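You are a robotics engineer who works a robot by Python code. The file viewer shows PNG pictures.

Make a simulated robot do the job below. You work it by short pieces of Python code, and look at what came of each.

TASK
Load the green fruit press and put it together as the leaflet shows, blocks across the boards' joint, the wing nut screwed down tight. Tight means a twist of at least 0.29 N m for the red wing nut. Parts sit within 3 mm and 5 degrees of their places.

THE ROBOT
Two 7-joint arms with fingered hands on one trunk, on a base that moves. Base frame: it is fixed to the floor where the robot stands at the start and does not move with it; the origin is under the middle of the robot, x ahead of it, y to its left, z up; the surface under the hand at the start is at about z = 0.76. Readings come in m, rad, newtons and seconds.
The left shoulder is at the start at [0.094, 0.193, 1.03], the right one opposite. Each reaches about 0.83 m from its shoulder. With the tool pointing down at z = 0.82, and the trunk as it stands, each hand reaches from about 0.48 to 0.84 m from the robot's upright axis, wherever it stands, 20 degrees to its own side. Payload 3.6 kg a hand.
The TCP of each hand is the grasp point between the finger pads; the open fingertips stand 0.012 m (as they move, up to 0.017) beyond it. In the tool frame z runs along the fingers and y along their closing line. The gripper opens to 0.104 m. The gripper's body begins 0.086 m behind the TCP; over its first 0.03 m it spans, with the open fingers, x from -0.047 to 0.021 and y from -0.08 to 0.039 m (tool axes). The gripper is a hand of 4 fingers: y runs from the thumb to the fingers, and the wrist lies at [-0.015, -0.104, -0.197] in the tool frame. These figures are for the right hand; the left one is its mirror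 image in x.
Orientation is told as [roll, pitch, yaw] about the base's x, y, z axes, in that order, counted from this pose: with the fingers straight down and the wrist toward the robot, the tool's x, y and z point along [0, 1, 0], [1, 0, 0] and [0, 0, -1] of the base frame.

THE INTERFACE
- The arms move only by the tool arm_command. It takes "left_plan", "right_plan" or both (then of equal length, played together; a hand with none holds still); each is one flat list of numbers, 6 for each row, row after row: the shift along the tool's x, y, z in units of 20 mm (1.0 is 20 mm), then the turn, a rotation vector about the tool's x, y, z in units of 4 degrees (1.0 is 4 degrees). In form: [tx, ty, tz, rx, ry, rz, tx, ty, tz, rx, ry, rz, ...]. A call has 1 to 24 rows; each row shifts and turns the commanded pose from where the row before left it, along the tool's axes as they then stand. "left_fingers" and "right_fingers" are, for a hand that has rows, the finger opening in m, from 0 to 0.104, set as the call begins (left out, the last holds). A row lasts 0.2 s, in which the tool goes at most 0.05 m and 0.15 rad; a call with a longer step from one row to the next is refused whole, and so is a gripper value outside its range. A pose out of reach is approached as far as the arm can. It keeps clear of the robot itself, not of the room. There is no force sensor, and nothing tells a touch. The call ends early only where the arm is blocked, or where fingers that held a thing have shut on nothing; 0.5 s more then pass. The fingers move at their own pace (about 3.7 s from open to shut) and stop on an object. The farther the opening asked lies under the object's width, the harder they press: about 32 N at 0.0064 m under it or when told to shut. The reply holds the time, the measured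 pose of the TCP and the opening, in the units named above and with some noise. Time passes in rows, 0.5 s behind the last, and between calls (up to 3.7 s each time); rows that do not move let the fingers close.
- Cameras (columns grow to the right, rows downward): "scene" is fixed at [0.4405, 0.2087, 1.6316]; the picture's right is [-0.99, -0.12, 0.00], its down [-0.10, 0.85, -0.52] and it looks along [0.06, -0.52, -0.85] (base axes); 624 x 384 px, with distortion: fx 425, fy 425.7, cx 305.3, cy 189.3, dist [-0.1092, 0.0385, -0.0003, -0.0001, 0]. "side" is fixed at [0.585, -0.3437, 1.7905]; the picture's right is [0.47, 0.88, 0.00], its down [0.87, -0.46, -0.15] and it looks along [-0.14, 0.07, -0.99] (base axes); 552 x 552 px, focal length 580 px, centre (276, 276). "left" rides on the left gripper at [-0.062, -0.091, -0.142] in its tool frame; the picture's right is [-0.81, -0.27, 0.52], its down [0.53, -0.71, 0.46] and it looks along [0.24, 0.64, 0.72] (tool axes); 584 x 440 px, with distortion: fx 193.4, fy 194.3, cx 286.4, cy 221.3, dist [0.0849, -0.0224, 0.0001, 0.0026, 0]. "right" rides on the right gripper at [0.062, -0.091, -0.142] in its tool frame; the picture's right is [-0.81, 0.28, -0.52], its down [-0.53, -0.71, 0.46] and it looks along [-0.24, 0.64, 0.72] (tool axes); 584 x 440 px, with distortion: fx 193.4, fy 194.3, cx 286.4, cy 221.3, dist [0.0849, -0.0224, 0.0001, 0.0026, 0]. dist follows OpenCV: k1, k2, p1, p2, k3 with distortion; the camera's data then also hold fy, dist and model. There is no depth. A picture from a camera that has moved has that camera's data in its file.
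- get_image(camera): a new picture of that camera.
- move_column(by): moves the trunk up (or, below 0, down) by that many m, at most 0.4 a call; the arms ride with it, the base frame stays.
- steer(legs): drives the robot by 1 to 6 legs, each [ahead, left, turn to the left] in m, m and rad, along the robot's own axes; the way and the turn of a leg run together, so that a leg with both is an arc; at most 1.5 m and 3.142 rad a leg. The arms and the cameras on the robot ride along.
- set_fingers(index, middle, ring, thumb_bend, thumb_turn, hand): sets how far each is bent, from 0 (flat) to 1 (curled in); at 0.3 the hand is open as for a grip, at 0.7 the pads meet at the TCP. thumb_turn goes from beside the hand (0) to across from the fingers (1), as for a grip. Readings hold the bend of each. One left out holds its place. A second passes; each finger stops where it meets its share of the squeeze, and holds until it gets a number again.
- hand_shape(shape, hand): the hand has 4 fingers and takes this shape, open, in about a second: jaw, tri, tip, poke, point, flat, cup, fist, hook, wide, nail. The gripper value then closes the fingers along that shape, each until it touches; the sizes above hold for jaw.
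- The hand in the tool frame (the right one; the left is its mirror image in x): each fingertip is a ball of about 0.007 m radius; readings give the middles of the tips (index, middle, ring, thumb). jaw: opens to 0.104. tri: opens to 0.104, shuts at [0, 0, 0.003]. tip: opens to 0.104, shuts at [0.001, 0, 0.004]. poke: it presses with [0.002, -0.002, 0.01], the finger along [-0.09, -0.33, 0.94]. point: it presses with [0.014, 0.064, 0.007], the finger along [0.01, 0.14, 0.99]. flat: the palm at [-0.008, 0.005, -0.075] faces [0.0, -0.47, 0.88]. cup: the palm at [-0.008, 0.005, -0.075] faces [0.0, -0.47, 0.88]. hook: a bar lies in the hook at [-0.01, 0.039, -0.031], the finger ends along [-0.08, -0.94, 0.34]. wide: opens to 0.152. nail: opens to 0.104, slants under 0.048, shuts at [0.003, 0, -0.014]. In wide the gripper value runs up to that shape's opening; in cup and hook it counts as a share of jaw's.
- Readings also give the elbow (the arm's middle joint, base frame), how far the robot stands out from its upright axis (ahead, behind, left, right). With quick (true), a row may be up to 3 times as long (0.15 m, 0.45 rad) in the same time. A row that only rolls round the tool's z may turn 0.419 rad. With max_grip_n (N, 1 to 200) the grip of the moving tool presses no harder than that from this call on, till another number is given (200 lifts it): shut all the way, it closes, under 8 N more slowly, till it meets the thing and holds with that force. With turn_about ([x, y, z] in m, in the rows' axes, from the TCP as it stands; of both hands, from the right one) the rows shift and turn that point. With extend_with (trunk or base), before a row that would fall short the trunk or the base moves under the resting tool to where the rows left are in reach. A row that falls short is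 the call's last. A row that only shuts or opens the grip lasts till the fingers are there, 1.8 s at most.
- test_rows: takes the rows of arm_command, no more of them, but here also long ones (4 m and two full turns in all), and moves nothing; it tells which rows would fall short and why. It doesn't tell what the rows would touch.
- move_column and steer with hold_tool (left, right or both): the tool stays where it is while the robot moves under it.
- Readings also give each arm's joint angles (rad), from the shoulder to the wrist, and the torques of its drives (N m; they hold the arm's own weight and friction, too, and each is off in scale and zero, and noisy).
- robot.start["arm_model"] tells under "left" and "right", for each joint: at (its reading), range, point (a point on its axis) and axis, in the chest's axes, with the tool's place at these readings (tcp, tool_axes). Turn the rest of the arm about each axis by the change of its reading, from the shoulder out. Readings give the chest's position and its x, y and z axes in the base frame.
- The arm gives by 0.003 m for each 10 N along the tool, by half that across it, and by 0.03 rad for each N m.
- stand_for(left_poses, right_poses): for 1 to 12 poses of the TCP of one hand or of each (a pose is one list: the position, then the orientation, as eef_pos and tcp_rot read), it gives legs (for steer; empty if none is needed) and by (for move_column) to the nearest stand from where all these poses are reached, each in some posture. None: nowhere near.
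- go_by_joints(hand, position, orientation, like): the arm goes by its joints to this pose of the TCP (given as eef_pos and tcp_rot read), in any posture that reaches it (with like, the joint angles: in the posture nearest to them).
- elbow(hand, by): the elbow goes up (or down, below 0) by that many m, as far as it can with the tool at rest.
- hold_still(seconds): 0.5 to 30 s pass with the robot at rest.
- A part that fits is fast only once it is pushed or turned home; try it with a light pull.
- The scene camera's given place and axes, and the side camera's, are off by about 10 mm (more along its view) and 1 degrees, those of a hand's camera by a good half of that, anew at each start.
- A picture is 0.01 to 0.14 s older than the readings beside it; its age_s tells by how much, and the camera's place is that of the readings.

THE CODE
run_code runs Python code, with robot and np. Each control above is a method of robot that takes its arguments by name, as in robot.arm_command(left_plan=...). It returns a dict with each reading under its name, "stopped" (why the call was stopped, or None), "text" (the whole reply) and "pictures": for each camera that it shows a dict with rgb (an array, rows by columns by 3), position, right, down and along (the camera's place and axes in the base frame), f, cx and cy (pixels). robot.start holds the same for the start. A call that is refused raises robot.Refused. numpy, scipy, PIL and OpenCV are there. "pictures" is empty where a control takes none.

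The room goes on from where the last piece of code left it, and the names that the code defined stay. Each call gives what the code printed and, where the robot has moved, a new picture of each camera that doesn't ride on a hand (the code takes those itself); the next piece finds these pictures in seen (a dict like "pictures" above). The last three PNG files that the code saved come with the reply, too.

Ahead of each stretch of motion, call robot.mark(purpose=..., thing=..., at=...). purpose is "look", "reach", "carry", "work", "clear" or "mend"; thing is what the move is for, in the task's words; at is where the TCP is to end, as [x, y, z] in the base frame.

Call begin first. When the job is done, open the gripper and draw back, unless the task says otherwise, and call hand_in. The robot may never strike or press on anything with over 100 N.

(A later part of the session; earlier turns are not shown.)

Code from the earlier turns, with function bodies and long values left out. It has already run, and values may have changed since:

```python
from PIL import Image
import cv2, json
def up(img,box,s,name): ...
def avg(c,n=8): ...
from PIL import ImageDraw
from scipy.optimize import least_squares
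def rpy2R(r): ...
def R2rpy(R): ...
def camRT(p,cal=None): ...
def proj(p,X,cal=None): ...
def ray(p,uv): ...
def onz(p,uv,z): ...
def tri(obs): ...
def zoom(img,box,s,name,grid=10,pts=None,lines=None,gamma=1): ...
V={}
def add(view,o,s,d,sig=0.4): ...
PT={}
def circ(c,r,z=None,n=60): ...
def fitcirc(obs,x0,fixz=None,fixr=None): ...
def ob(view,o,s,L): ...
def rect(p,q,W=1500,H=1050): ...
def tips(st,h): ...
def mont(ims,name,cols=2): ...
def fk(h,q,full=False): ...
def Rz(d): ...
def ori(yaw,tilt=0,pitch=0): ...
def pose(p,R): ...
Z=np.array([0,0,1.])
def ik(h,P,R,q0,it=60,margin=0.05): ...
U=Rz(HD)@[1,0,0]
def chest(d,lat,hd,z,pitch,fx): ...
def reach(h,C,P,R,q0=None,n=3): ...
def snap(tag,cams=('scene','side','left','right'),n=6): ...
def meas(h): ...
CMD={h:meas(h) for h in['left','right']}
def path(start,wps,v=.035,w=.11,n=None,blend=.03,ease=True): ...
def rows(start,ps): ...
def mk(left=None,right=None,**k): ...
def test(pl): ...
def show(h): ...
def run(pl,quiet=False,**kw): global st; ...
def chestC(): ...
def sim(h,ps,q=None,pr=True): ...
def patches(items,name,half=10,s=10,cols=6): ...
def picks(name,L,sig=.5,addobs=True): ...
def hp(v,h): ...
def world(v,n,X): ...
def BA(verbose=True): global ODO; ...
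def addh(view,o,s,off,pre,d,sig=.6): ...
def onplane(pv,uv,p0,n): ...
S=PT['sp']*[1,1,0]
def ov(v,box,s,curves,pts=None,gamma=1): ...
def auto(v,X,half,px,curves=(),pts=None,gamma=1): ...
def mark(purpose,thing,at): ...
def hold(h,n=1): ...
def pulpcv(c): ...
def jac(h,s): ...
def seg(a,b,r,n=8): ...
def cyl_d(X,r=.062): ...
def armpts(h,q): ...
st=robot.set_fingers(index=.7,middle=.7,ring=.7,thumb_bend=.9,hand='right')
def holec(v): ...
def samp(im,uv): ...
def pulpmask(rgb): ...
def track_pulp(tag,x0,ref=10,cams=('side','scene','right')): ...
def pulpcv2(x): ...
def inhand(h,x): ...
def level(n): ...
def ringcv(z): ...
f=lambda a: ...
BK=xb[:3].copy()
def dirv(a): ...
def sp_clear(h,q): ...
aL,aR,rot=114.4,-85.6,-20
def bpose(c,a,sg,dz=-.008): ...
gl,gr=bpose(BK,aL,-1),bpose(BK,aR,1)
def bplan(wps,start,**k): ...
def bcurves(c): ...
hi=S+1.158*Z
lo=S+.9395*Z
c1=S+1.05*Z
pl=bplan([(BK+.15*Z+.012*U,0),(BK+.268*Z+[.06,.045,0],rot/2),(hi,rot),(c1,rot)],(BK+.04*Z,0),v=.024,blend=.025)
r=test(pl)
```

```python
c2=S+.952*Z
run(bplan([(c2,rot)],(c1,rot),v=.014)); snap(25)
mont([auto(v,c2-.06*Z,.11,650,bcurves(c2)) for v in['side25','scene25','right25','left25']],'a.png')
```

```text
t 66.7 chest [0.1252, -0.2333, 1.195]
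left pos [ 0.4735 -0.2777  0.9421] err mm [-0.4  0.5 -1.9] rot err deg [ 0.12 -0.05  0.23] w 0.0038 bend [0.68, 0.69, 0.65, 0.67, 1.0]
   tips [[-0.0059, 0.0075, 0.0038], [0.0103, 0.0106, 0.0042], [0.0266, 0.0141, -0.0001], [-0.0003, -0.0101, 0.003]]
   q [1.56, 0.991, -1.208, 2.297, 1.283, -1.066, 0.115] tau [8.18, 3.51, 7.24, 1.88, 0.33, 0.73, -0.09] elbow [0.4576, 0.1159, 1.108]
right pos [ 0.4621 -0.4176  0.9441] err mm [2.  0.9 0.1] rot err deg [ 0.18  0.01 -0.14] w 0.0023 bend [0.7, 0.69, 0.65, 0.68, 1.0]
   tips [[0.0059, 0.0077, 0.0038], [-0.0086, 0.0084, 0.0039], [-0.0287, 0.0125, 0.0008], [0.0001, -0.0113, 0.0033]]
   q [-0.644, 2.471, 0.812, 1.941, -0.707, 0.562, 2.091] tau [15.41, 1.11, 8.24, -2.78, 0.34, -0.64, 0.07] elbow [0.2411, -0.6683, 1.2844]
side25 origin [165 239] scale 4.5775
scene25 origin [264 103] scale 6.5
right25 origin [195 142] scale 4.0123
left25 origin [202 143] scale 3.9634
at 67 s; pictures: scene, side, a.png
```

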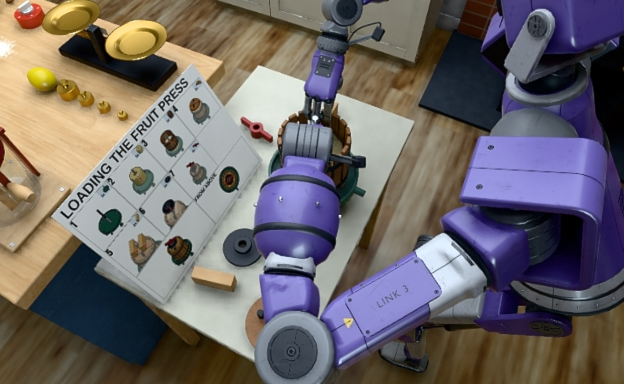

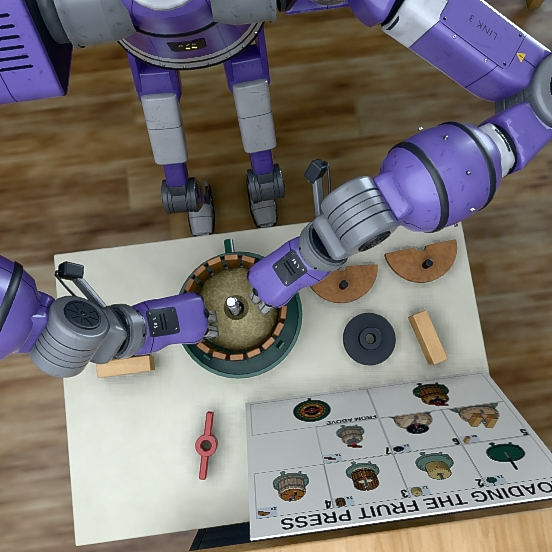

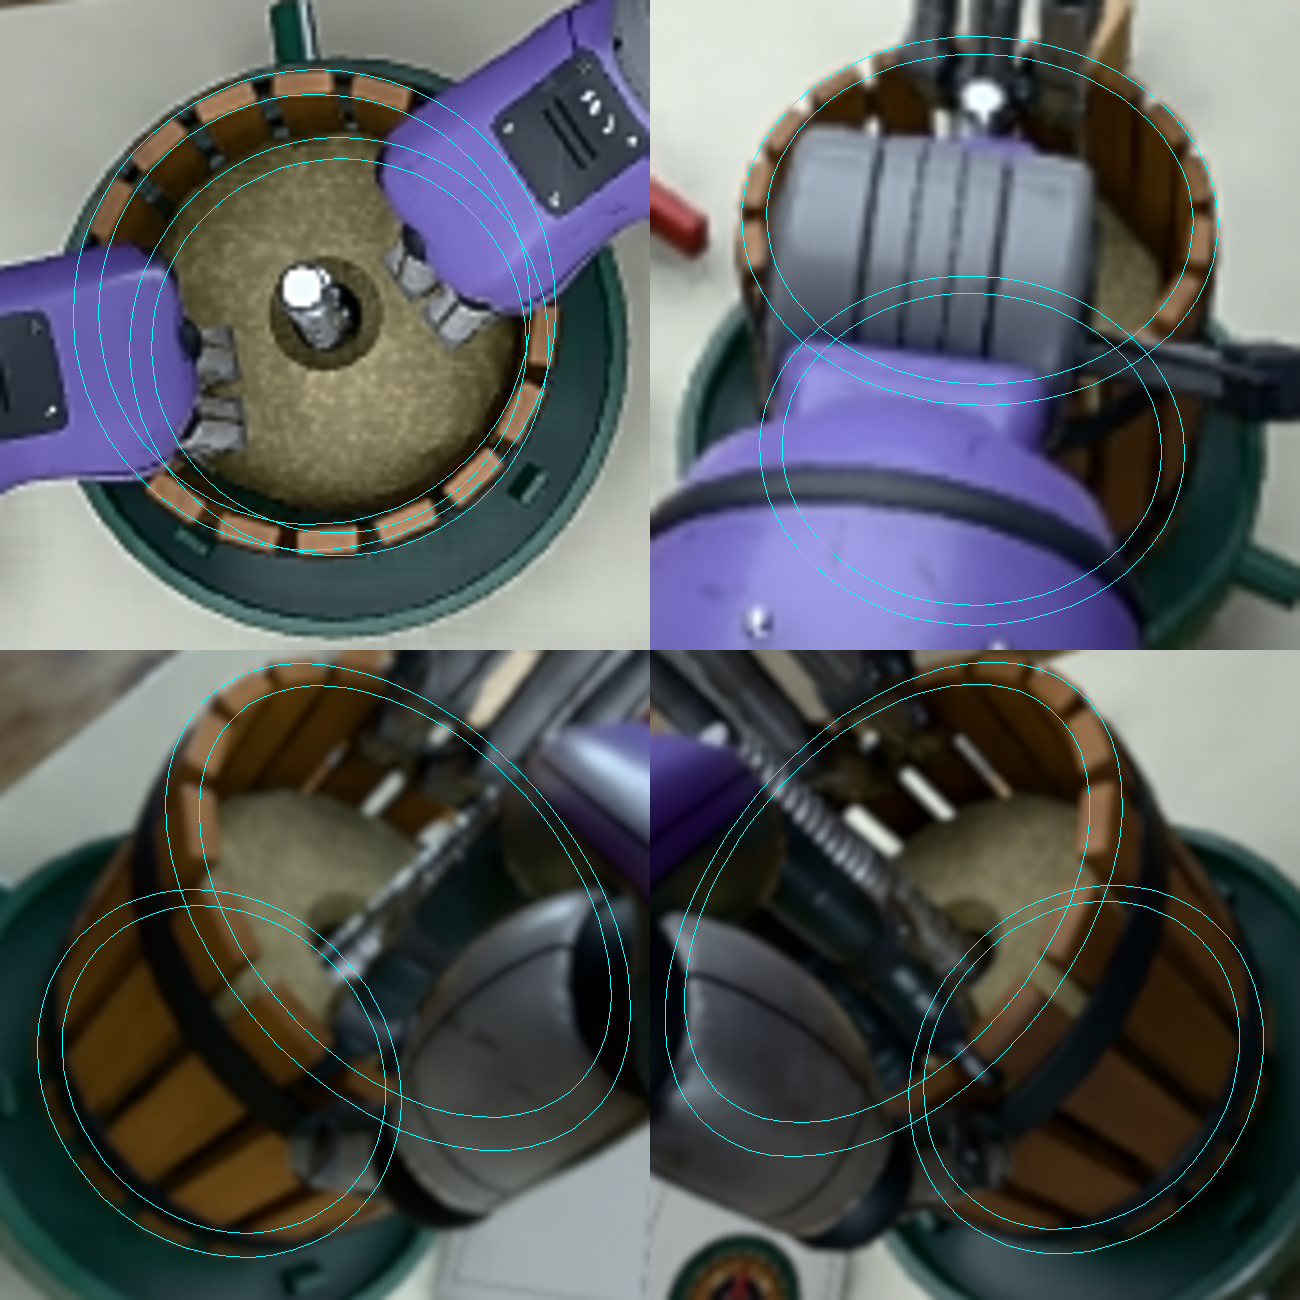

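```python
c3=S+.9385*Z+[0,-.0005,0]
run(bplan([(c3,rot)],(c2,rot),n=4))
snap(26)
mont([auto(v,c3-.06*Z,.11,650,bcurves(lo)) for v in['side26','scene26','right26','left26']],'a.png')
```

```text
t 67.8 chest [0.125, -0.2332, 1.195]
left pos [ 0.4749 -0.2783  0.9306] err mm [1.  0.4 0.1] rot err deg [ 0.12 -0.05  0.23] w 0.0039 bend [0.68, 0.69, 0.65, 0.67, 1.0]
   tips [[-0.0059, 0.0075, 0.0038], [0.0109, 0.0086, 0.0031], [0.0266, 0.0141, -0.0001], [-0.0003, -0.0101, 0.003]]
   q [1.532, 0.99, -1.222, 2.286, 1.248, -1.045, 0.106] tau [7.96, 2.72, 6.99, 1.9, 0.27, 0.85, -0.12] elbow [0.4564, 0.1132, 1.1018]
right pos [ 0.4621 -0.418   0.9318] err mm [2.  1.  1.3] rot err deg [ 0.28 -0.26 -0.09] w 0.0027 bend [0.7, 0.7, 0.65, 0.67, 1.0]
   tips [[0.0059, 0.0077, 0.0038], [-0.0107, 0.0074, 0.0028], [-0.028, 0.0136, -0.0001], [-0.0009, -0.012, 0.0028]]
   q [-0.672, 2.478, 0.801, 1.934, -0.714, 0.534, 2.075] tau [15.59, 1.09, 7.34, -2.78, 0.36, -0.63, 0.0] elbow [0.2444, -0.6689, 1.2791]
side26 origin [167 241] scale 4.6429
scene26 origin [265 108] scale 6.6327
right26 origin [194 144] scale 4.0123
left26 origin [203 144] scale 3.9634
at 68 s; pictures: scene, side, a.png
```

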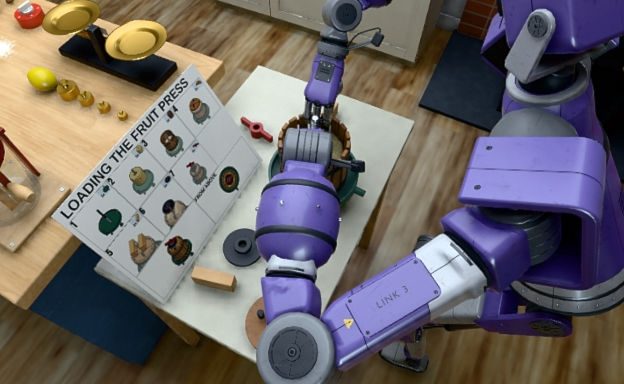

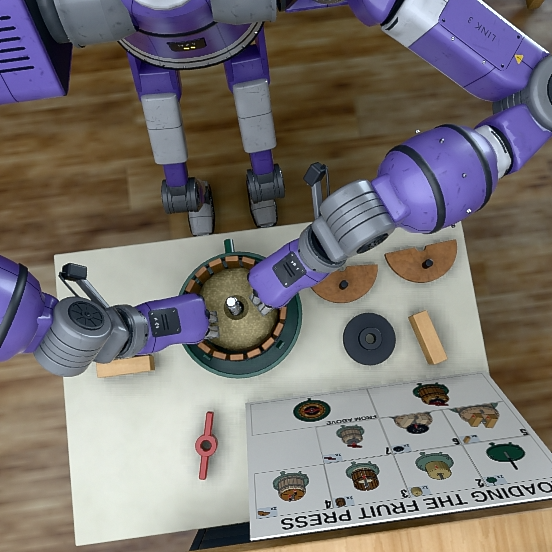

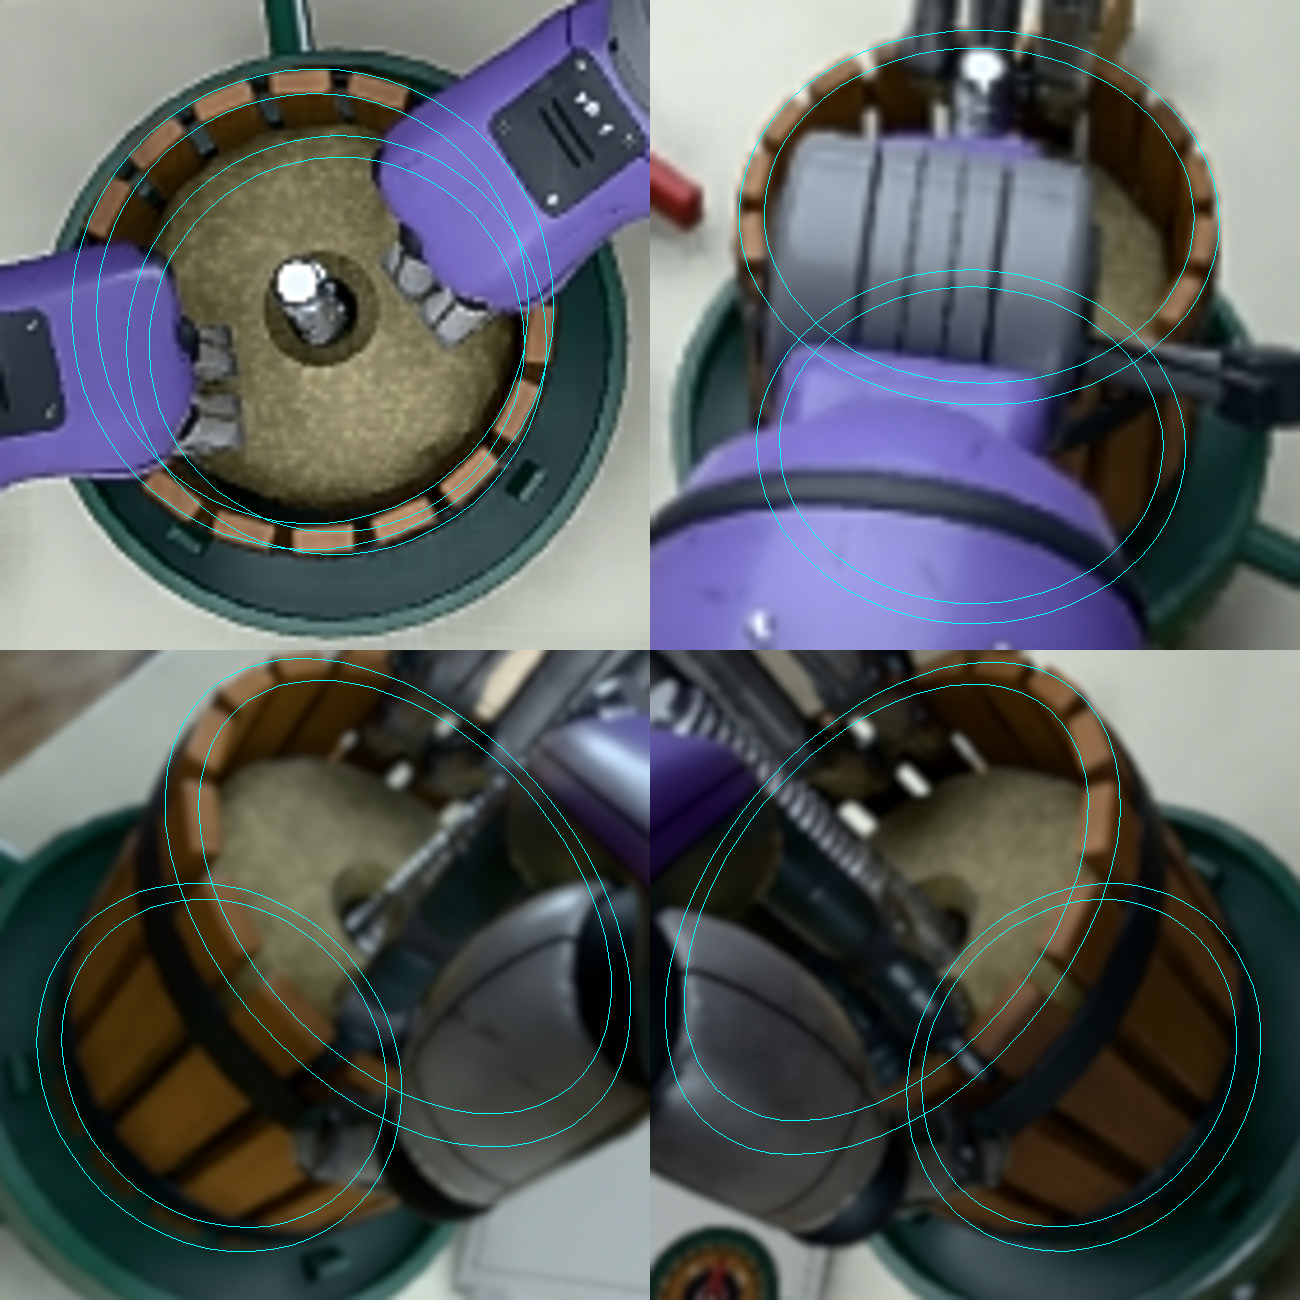

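```python
L0,Rr0=CMD['left'],CMD['right']
lw=[(L0[0]+.035*Z,L0[1]),(np.array([.50,-.15,1.0]),ori(-95))]
rw=[(Rr0[0]+.035*Z,Rr0[1]),(np.array([.47,-.58,.96]),ori(80))]
mark('clear','basket',rw[-1][0])
run(hold(['left','right'],1),left_fingers=.026,right_fingers=.026,quiet=True)
run(mk(left=lw,right=rw,blend=.015,v=.03),quiet=True)
st=robot.hand_shape(shape='tri',hand='left'); show('left'); show('right')
snap(27)
mont([auto(v,c3-.06*Z,.12,650,bcurves(lo)) for v in['side27','scene27','right27','left27']],'a.png')
zoom(V['left27'],(0,0,584,440),2,'l.png');zoom(V['right27'],(0,0,584,440),2,'r.png')
```

```text
left pos [ 0.5006 -0.1493  0.9987] err mm [ 0.6  0.7 -1.3] rot err deg [ 0.09 -0.3   0.  ] w 0.0956 bend [0.31, 0.31, 0.93, 0.35, 0.98]
   tips [[-0.0096, 0.0575, 0.0031], [0.0087, 0.0571, 0.0045], [0.0246, -0.0088, -0.0509], [0.0006, -0.0588, 0.0019]]
   q [1.566, 1.405, -1.023, 2.236, 1.885, -1.121, -0.56] tau [5.74, 4.9, 6.91, 0.17, 0.48, 0.61, -0.17] elbow [0.38, 0.2002, 1.1672]
right pos [ 0.4714 -0.5802  0.9591] err mm [ 1.4 -0.2 -0.9] rot err deg [-0.07 -0.05 -0.24] w 0.0258 bend [0.6, 0.6, 0.6, 0.6, 1.0]
   tips [[0.0065, 0.02, 0.004], [-0.0108, 0.0203, 0.0044], [-0.0281, 0.0195, 0.0001], [-0.0006, -0.0211, 0.0029]]
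   q [-0.733, 2.251, 0.908, 1.532, -0.618, 1.086, 1.63] tau [14.51, 3.5, 7.42, -2.71, 0.61, 0.1, -0.07] elbow [0.1927, -0.7049, 1.2484]
side27 origin [161 235] scale 4.2763
scene27 origin [260 103] scale 6.0185
right27 origin [218 101] scale 5.2419
left27 origin [228 134] scale 5.5085
at 74 s; pictures: scene, side, a.png, l.png, r.png
```

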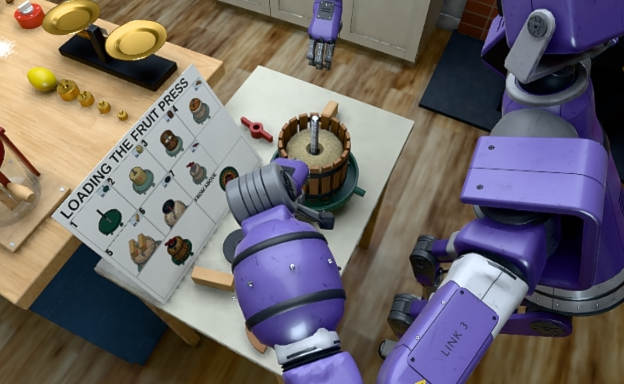

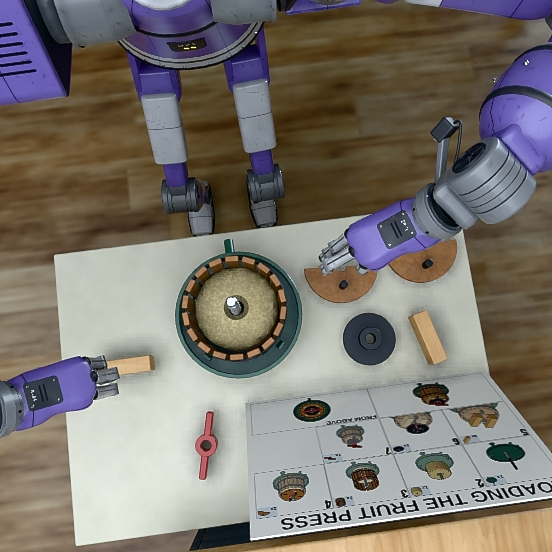

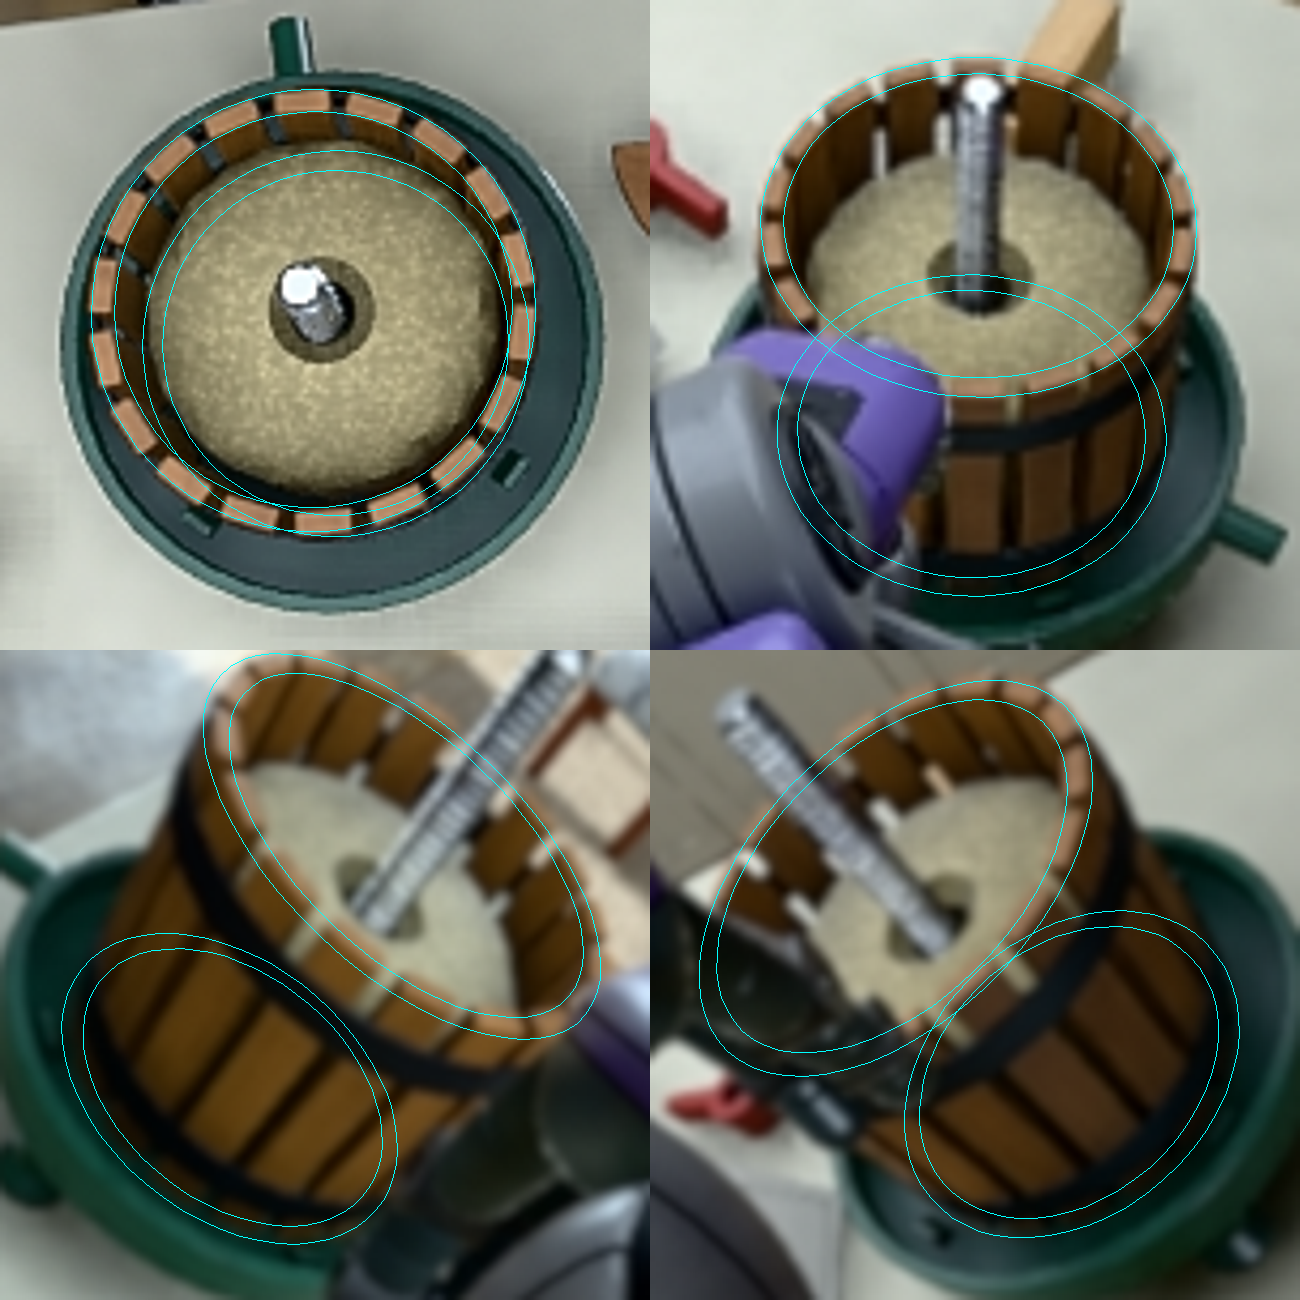

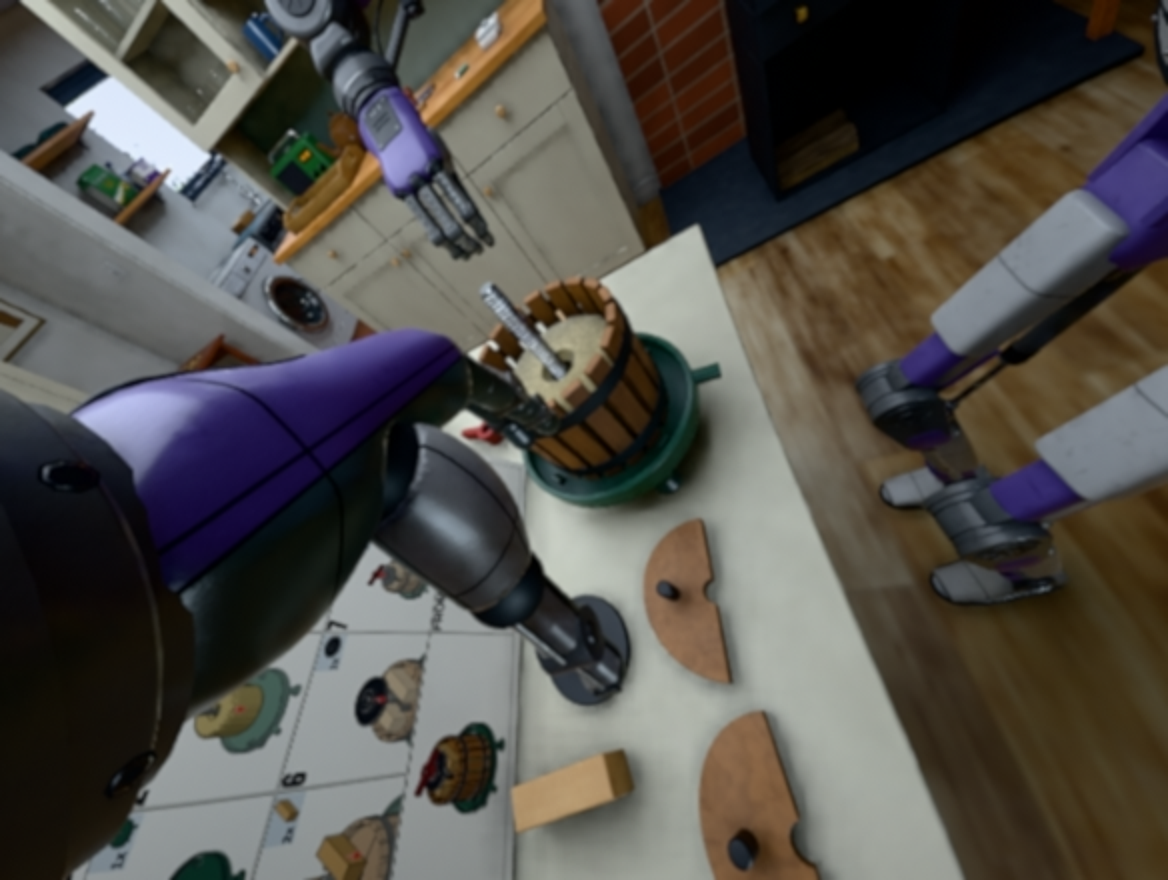

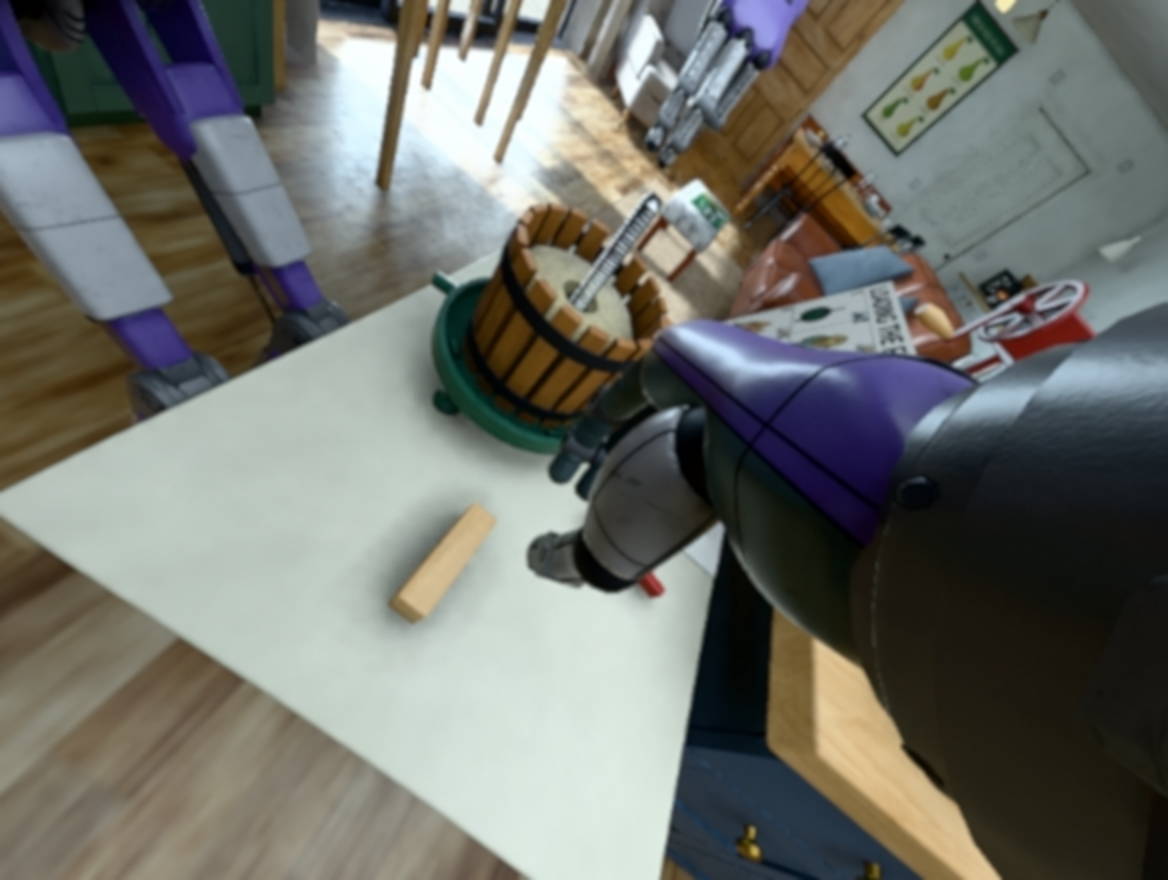

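```python
PT['R:b']=PT['L:b']*[-1,1,1]
def hitem(v,n): return (v,n,proj(V[v],world(v,n,PT[n]))[0])
PT['R1']=PT['R2']+PT['R4']-PT['R3']
patches([('right27',n) for n in['sp','R1','R2','R3','R4']]+[('side0','R1')]+[('left27',n) for n in['sp','A1','A2','Ak','B1','Bk','L1','L2','L3','L4','tNR']]+[('right4','nut'),('right4','lfTR'),('right20','pl'),('right20','Ak'),('right20','lfTR'),('right17','Ak'),('right17','A1'),('right17','A2'),('right8','nut'),('right8','R2'),('right8','R4'),('right8','lfTR'),('right20','L4')],'a.png')
patches([hitem('side27',n) for n in['L:a','L:b','L:c','L:d','R:a','R:b','R:c','R:d']]+[hitem('side24',n) for n in['L:a','L:c','L:d','R:c','R:d']]+[hitem('side23',n) for n in['L:c','L:d','R:c','R:d']]+[hitem('side20','R:c')]+[hitem('scene25',n) for n in['R:a','R:b','R:c','R:d']],'b.png',half=5,s=20)
```

```text
at 74 s; pictures: a.png, b.png
```

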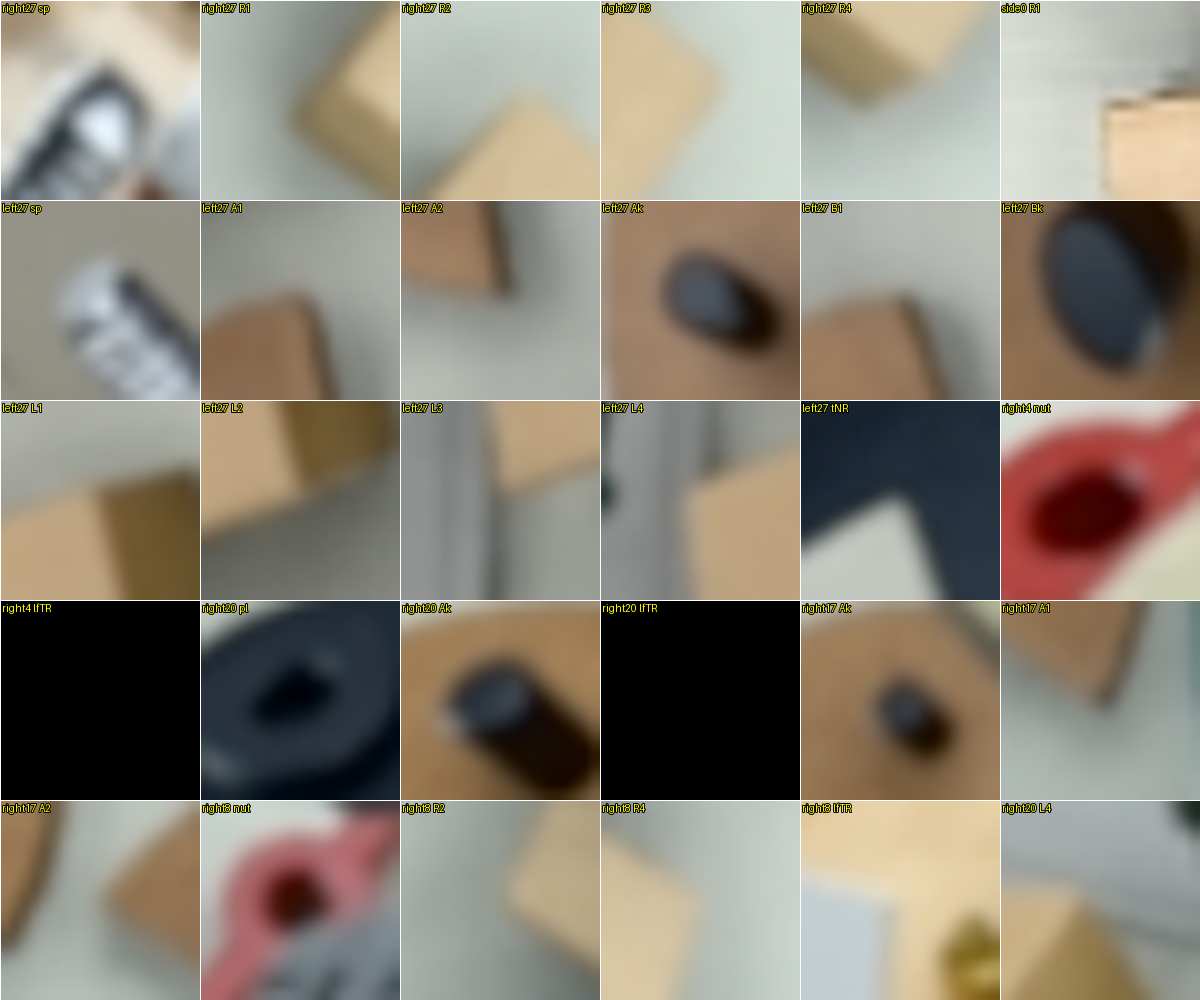

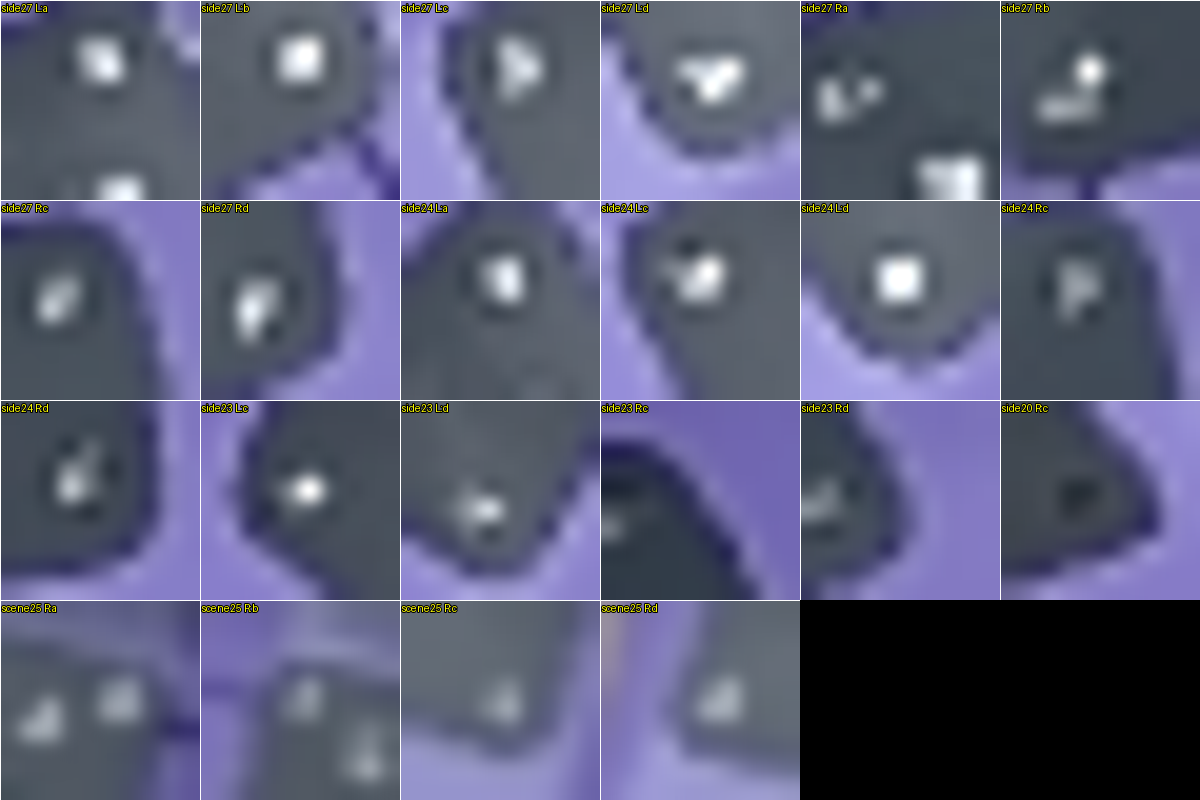

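```python
picks('a.png',[(338,80),(528,86),(727,77),(930,82),(1103,104),(301,295),(499,296),(702,297),(897,295),(1101,293),(94,488),(307,494),(501,499),(685,488),(903,491),(1086,512),(295,695),(490,697),(903,708),(1097,701),(100,897),(298,902),(501,896),(704,899),(899,899),(1084,897)],.6)
picks('a.png',[(128,88),(85,286)],1.)
picks('b.png',[(101,60),(300,58),(516,68),(712,76),(848,98),(1075,92),(59,299),(257,306),(503,279),(696,273),(900,279),(1078,288),(78,478),(303,490),(480,510),(612,513),(820,501),(1079,496),(120,701),(303,699),(503,702),(720,701)],.7)
BA()
```

```text
side0 rms 0.27 [] 
scene0 rms 0.2 [] 
right0 rms 0.43 [] [ 0.2  0.1  0.   0.6 -1.5 -0.9]
left0 rms 0.42 [] [-0.1  0.3 -0.2  1.3  1.2  0.2]
right3 rms 0.23 [] [-0.  -0.3 -0.1 -0.8  0.1 -0.2]
left3 rms 0.3 [] [-0.  -0.2  0.  -0.7 -0.2  0. ]
left2 rms 0.31 [] [-0.1 -0.2  0.  -1.2  0.5 -0.1]
right2 rms 0.35 [] [-0.2  0.1 -0.1  0.5  1.2  0.7]
side2 rms 0.65 [] 
side3 rms 0.39 [] 
right27 rms 0.38 [] [ 0.3  0.2  0.2  0.8 -0.8 -0.1]
left27 rms 0.34 [] [-0.1 -0.2  0.2 -1.1  0.2 -0.7]
right4 rms 0.55 [] [-0.2  0.1 -0.1  0.2  0.4  0.4]
right20 rms 0.33 [] [-0.1  0.2  0.1  0.7 -0.1  0.6]
right17 rms 0.26 [] [-0.1  0.  -0.   0.1  0.6  0.2]
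right8 rms 0.16 [] [ 0.1  0.  -0.   0.  -0.3 -0.1]
side27 rms 0.67 [] 
side24 rms 0.54 [] 
side23 rms 0.9 [('R:c', array([ 1.9, -0.5])), ('R:d', array([1.5, 0. ]))] 
side20 rms 0.71 [] 
scene25 rms 0.21 [] 
{'scene': array([-0.006 ,  0.0046, -0.0049,  0.0165,  0.0107,  0.0106]), 'side': array([0.0026, 0.0018, 0.0074, 0.0027, 0.0068, 0.0094]), 'left': array([ 0.003 , -0.0021,  0.0033, -0.0125,  0.0058, -0.0052]), 'right': array([ 0.0056,  0.0032,  0.0002, -0.0052,  0.0072,  0.0004])} [0.0006 0.0003 0.    ]
A1 [ 0.4609 -0.2095  0.7694] [0.0005 0.0006 0.0014]
A2 [ 0.5152 -0.0915  0.769 ] [0.0006 0.0006 0.0014]
Ak [ 0.519  -0.1651  0.7951] [0.0005 0.0006 0.0012]
B1 [ 0.5053 -0.0696  0.7679] [0.0006 0.0006 0.0015]
B2 [0.5423 0.0542 0.7699] [0.0007 0.0008 0.0015]
Bk [ 0.5564 -0.0173  0.7955] [0.0006 0.0007 0.0015]
L1 [ 0.6218 -0.0892  0.7977] [0.0007 0.0006 0.0015]
L1b [ 0.6228 -0.0889  0.7594] [0.0007 0.0007 0.0013]
L2 [ 0.6251 -0.0647  0.7959] [0.0007 0.0007 0.0015]
L2b [ 0.6252 -0.0654  0.7586] [0.001  0.001  0.0016]
L3 [ 0.7129 -0.075   0.7981] [0.0008 0.0007 0.0015]
L4 [ 0.7101 -0.0999  0.7973] [0.0007 0.0007 0.0012]
L:a [ 0.0023 -0.024  -0.1314] [0.0003 0.0005 0.0014]
L:b [ 0.0267 -0.0238 -0.1315] [0.0003 0.0005 0.0014]
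L:c [ 0.0021  0.0006 -0.1125] [0.0003 0.0004 0.0014]
L:d [ 0.0267  0.0007 -0.1133] [0.0003 0.0004 0.0014]
L:t0 [-0.0059  0.058   0.003 ] [0.0007 0.0007 0.0007]
L:t1 [0.0106 0.0588 0.0041] [0.0007 0.0007 0.0007]
L:t2 [0.0281 0.0599 0.0005] [0.0007 0.0007 0.0007]
L:t3 [ 0.0003 -0.0586  0.0024] [0.0007 0.0007 0.0007]
R1 [ 0.4372 -0.5974  0.7985] [0.0008 0.0007 0.0027]
R2 [ 0.4687 -0.5143  0.7985] [0.0005 0.0006 0.0014]
R3 [ 0.4917 -0.5233  0.7982] [0.0006 0.0008 0.0023]
R4 [ 0.4601 -0.6065  0.7974] [0.0005 0.0005 0.0016]
R:a [-0.0022 -0.0242 -0.1308] [0.0004 0.0006 0.0011]
R:b [-0.0266 -0.025  -0.1293] [0.0004 0.0012 0.0025]
R:c [-0.002   0.0009 -0.1137] [0.0004 0.0004 0.0011]
R:d [-0.026   0.0004 -0.1126] [0.0004 0.0004 0.0011]
R:t0 [0.0061 0.0588 0.0038] [0.0007 0.0007 0.0007]
R:t1 [-0.0112  0.0588  0.0037] [0.0007 0.0007 0.0007]
R:t3 [ 0.0002 -0.0592  0.0022] [0.0006 0.0006 0.0007]
g1 [ 0.405  -0.3853  0.8138] [0.0007 0.0007 0.0028]
g2 [ 0.4455 -0.2719  0.8178] [0.0006 0.0007 0.0021]
g3 [ 0.5586 -0.3125  0.8193] [0.0007 0.0007 0.0021]
g4 [ 0.5186 -0.4259  0.819 ] [0.0007 0.0008 0.0018]
lf [ 0.6163 -0.4112  0.7636] [0.0007 0.0009 0.0022]
lfTL [ 0.9064 -0.0724  1.023 ] [0.0012 0.001  0.0012]
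lfTR [ 0.7578 -0.4663  1.0226] [0.0007 0.0006 0.001 ]
nut [ 0.6447 -0.4996  0.7865] [0.0006 0.0006 0.0012]
pl [ 0.6219 -0.169   0.7807] [0.0007 0.0007 0.0012]
pulp [ 0.5638 -0.5983  0.8577] [0.0006 0.0008 0.0018]
sp [ 0.4821 -0.3491  1.008 ] [0.0004 0.0005 0.001 ]
tFR [ 0.687  -0.7682  0.7584] [0.0011 0.0013 0.0015]
tNL [0.4851 0.0974 0.7584] [0.0007 0.0009 0.0015]
tNR [ 0.2229 -0.5914  0.7586] [0.0008 0.0009 0.0014]
at 74 s; pictures: none, as the robot has not moved
```

```python
S=PT['sp']*[1,1,0]; ZT=.7585; ZF=.8123; ZP=.912; ZR=.9408
gm=[PT['g2']-PT['g1'],PT['g3']-PT['g4']]; gn=[PT['g3']-PT['g2'],PT['g4']-PT['g1']]
ang=lambda d:float(np.degrees(np.arctan2(d[1],d[0])))
print([ang(d)-90 for d in gm],[ang(d) for d in gn])
HD=-19.7; U=dirv(HD); W=dirv(HD+90)
def ortho(v,c,z,half=.08,ppm=4,curves=(),gamma=1,raw=False,a=None):
    u,w=(U,W) if a is None else (dirv(a),dirv(a+90))
    n=int(2*half*1000*ppm); t=(np.arange(n)+.5-n/2)/ppm/1000
    X=np.r_[c[:2],z]-t[None,:,None]*w-t[:,None,None]*u
    uv=proj(V[v],X.reshape(-1,3)).reshape(n,n,2).astype(np.float32)-.5
    im=cv2.remap(V[v]['rgb'],uv[...,0],uv[...,1],cv2.INTER_CUBIC)
    if raw: return im,X
    im=Image.fromarray((255*(im/255.)**gamma).astype(np.uint8)); d=ImageDraw.Draw(im)
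    t0=camRT(V[v])[1]
    for cu in curves:
        cu=np.array(cu); cu=t0+(cu-t0)*((z-t0[2])/(cu[:,2]-t0[2]))[:,None]
        d.line([(n/2-(p-c)@w*1000*ppm,n/2-(p-c)@u*1000*ppm) for p in cu],fill=(0,255,255))
    d.text((3,3),v,fill=(255,255,0),stroke_width=1,stroke_fill=(0,0,0))
    return im
BD={}
for k in 'AB':
    im,X=ortho('side0',PT[k+'k'],.769,.08,5,raw=True); im=im.astype(float)
    f=im[...,0]-im[...,2]; m=(f>38).astype(np.uint8)
    cs=max(cv2.findContours(m,cv2.RETR_EXTERNAL,cv2.CHAIN_APPROX_NONE)[0],key=cv2.contourArea)[:,0]; Q=X[cs[:,1],cs[:,0]]
    mid=(PT[k+'1']+PT[k+'2'])/2; a=ang(PT[k+'2']-PT[k+'1'])-90; u,w=dirv(a),dirv(a+90)
    x_,y_=(Q-mid)@u,(Q-mid)@w
    ml=(abs(x_)<.003)&(abs(y_)>.014)&(abs(y_)<.058); pf=np.polyfit(y_[ml],x_[ml],1)
    ma=(x_>.005)&(np.hypot(x_,y_)>.05); s=least_squares(lambda c:np.hypot(x_[ma]-c[0],y_[ma]-c[1])-c[2],[0,0,.065],gtol=1e-15)
    mn=(x_>.001)&(np.hypot(x_,y_)<.02); s2=least_squares(lambda c:np.hypot(x_[mn]-c[0],y_[mn]-c[1])-c[2],[0,0,.01],gtol=1e-15)
    print(k,'dir',a,'line',np.degrees(-pf[0]),pf[1],'arc',s.x,s.fun.std(),'notch',s2.x,'knob',(PT[k+'k']-mid)@u,(PT[k+'k']-mid)@w)
    BD[k]=a-np.degrees(pf[0])
def boardcv(kn,a,z,e=.0015,r=.0652,dk=.0358):
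    u,w=dirv(a),dirv(a+90); c=np.r_[kn[:2],z]-dk*u
    t=np.linspace(-1,1,40)*np.arccos(e/r); t2=np.linspace(1,-1,12)*np.arccos(e/.0105)
    P=np.r_[c+r*(np.cos(t)[:,None]*u+np.sin(t)[:,None]*w),c+.0105*(np.cos(t2)[:,None]*u+np.sin(t2)[:,None]*w)]
    return [np.r_[P,P[:1]],circ(kn,.0062,z+.026,20)]
mont([ortho(v,PT[k+'k'],.769,.075,4,boardcv(PT[k+'k'],BD[k],.769)) for v,k in[('side0','A'),('side0','B'),('left27','A'),('scene0','B')]],'a.png')
for k,dl in[('A',30),('B',30),('B',20)]:
    y0=BD[k]-90-dl; y1=HD+90-dl; kn=S-.0358*U
    w=[(PT[k+'k']+.05*Z,ori(y0)),(PT[k+'k']-.01*Z,ori(y0)),(PT[k+'k']+.15*Z,ori(y0+30)),(S+.14*W-.0*U+1.0*Z,ori(y0+90)),(kn+.05*W-.03*U+1.0*Z,ori(y1-25)),(kn+.98*Z,ori(y1)),(kn+.937*Z,ori(y1))]
    print(k,dl);test({'left':w}); q=None;s0=CMD['left']
    for kk in w: q=sim('left',path(s0,[kk]),q);s0=kk
```

```text
[-19.66935086908832, -19.442762958612462] [-19.759668270585326, -19.67622680127296]
A dir -24.727398977405656 line -0.23627200760507583 -0.0003472736180447016 arc [-0.001  -0.0004  0.065 ] 0.00029960646210412217 notch [-0.0016 -0.0003  0.0102] knob 0.034179066828793174 -0.00028261716223457244
B dir -16.641103845043048 line -0.22221626944516054 -0.0003347255056501307 arc [-0.0018 -0.0007  0.066 ] 0.00031064193555813347 notch [-0.0021  0.0001  0.0103] knob 0.03401721482344052 9.021595343720765e-05
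A 30
7 rows: left hand would fall short: row 5 (row 5: joint 4 at its end (1 is at the shoulder); short by 0.078 m and 0.855 rad; another posture of the arm reaches the last pose; with extend_with the robot looks for a place from which the rows are in reach)
left fingertips at the last pose, as now bent (base frame): [[0.499, -0.306, 0.933], [0.488, -0.291, 0.932], [0.427, -0.322, 0.991], [0.403, -0.375, 0.934]]
left [ 1.42  0.98 -1.2   1.73  1.87 -1.44 -1.56] 0.0002 elbow [0.4462 0.116  1.0821] wrist [ 0.6129 -0.1173  1.0423]
left [ 1.34  0.93 -1.25  1.61  1.82 -1.36 -1.67] 0.0001 elbow [0.4431 0.1043 1.0588] wrist [ 0.613  -0.1173  0.9823]
left [ 1.5   1.21 -1.08  2.01  1.93 -1.25 -0.98] 0.0002 elbow [0.4189 0.1659 1.1292] wrist [ 0.5767 -0.0766  1.1421]
left [ 1.64  1.18 -1.08  2.36  1.22 -1.2   0.57] 0.0003 elbow [0.431  0.1571 1.1438] wrist [ 0.4818 -0.1229  1.1973]
left [ 2.19  0.39 -1.65  2.42  1.32 -2.01  2.58] 0.0002 elbow [ 0.517  -0.0723  1.231 ] wrist [ 0.3325 -0.2928  1.1973]
left [ 2.19  0.14 -1.73  2.03  1.5  -2.01  2.89] 0.0001 elbow [ 0.5042 -0.1481  1.23  ] wrist [ 0.3591 -0.393   1.1773]
left [ 2.12  0.13 -1.81  2.01  1.41 -1.96  2.92] 0.0003 elbow [ 0.5052 -0.1534  1.2052] wrist [ 0.3589 -0.393   1.1344]
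B 30
7 rows: left hand would fall short: row 5 (row 5: joint 4 at its end (1 is at the shoulder); short by 0.081 m and 0.785 rad; another posture of the arm reaches the last pose; with extend_with the robot looks for a place from which the rows are in reach)
left fingertips at the last pose, as now bent (base frame): [[0.499, -0.306, 0.933], [0.488, -0.291, 0.932], [0.427, -0.322, 0.991], [0.403, -0.375, 0.934]]
left [ 1.36  1.27 -1.17  1.55  2.01 -1.49 -1.88] 0.0003 elbow [0.3995 0.1803 1.12  ] wrist [0.6425 0.0431 1.0429]
left [ 1.28  1.18 -1.21  1.43  1.98 -1.4  -1.98] 0.0001 elbow [0.4062 0.1664 1.0954] wrist [0.6427 0.0431 0.9828]
left [ 1.41  1.53 -1.06  1.8   2.15 -1.29 -1.37] 0.0002 elbow [0.3506 0.2202 1.1745] wrist [0.601  0.0784 1.1426]
left [ 1.6   1.14 -1.04  2.4   1.12 -1.31  0.75] 0.0 elbow [0.4359 0.1501 1.1354] wrist [ 0.4689 -0.1308  1.1973]
left [ 2.19  0.39 -1.65  2.42  1.32 -2.01  2.58] 0.0002 elbow [ 0.517  -0.0723  1.231 ] wrist [ 0.3325 -0.2928  1.1973]
left [ 2.19  0.14 -1.73  2.03  1.5  -2.01  2.89] 0.0001 elbow [ 0.5042 -0.1481  1.23  ] wrist [ 0.3591 -0.393   1.1773]
left [ 2.12  0.13 -1.81  2.01  1.41 -1.96  2.92] 0.0003 elbow [ 0.5052 -0.1534  1.2052] wrist [ 0.3589 -0.393   1.1344]
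B 20
7 rows: left hand would fall short: row 5 (row 5: joint 4 at its end (1 is at the shoulder); short by 0.078 m and 0.75 rad; another posture of the arm reaches the last pose; with extend_with the robot looks for a place from which the rows are in reach)
left fingertips at the last pose, as now bent (base frame): [[0.493, -0.298, 0.933], [0.48, -0.285, 0.932], [0.425, -0.326, 0.991], [0.411, -0.383, 0.934]]
left [ 1.33  1.32 -1.17  1.59  2.06 -1.37 -1.77] 0.0004 elbow [0.3883 0.1909 1.1279] wrist [0.6306 0.0572 1.0429]
left [ 1.25  1.24 -1.21  1.47  2.03 -1.28 -1.87] 0.0001 elbow [0.3964 0.1774 1.1029] wrist [0.6309 0.0572 0.9828]
left [ 1.39  1.59 -1.07  1.86  2.15 -1.15 -1.24] 0.0002 elbow [0.3356 0.2277 1.1855] wrist [0.5837 0.0847 1.1426]
left [ 1.58  1.09 -1.02  2.44  1.01 -1.45  0.96] 0.0 elbow [0.4444 0.1379 1.1266] wrist [ 0.4548 -0.1426  1.1973]
left [ 2.23  0.34 -1.69  2.36  1.43 -2.01  2.75] 0.0002 elbow [ 0.5141 -0.0869  1.2427] wrist [ 0.3363 -0.3108  1.1973]
left [ 2.2   0.12 -1.75  1.94  1.6  -2.01  3.  ] 0.0027 elbow [ 0.5015 -0.1551  1.233 ] wrist [ 0.3728 -0.4085  1.1779]
left [ 2.52 -0.08 -2.16  1.93  1.8  -1.49  3.  ] 0.0001 elbow [ 0.4552 -0.1989  1.3158] wrist [ 0.3704 -0.4079  1.1343]
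at 76 s; pictures: scene, side, a.png
```

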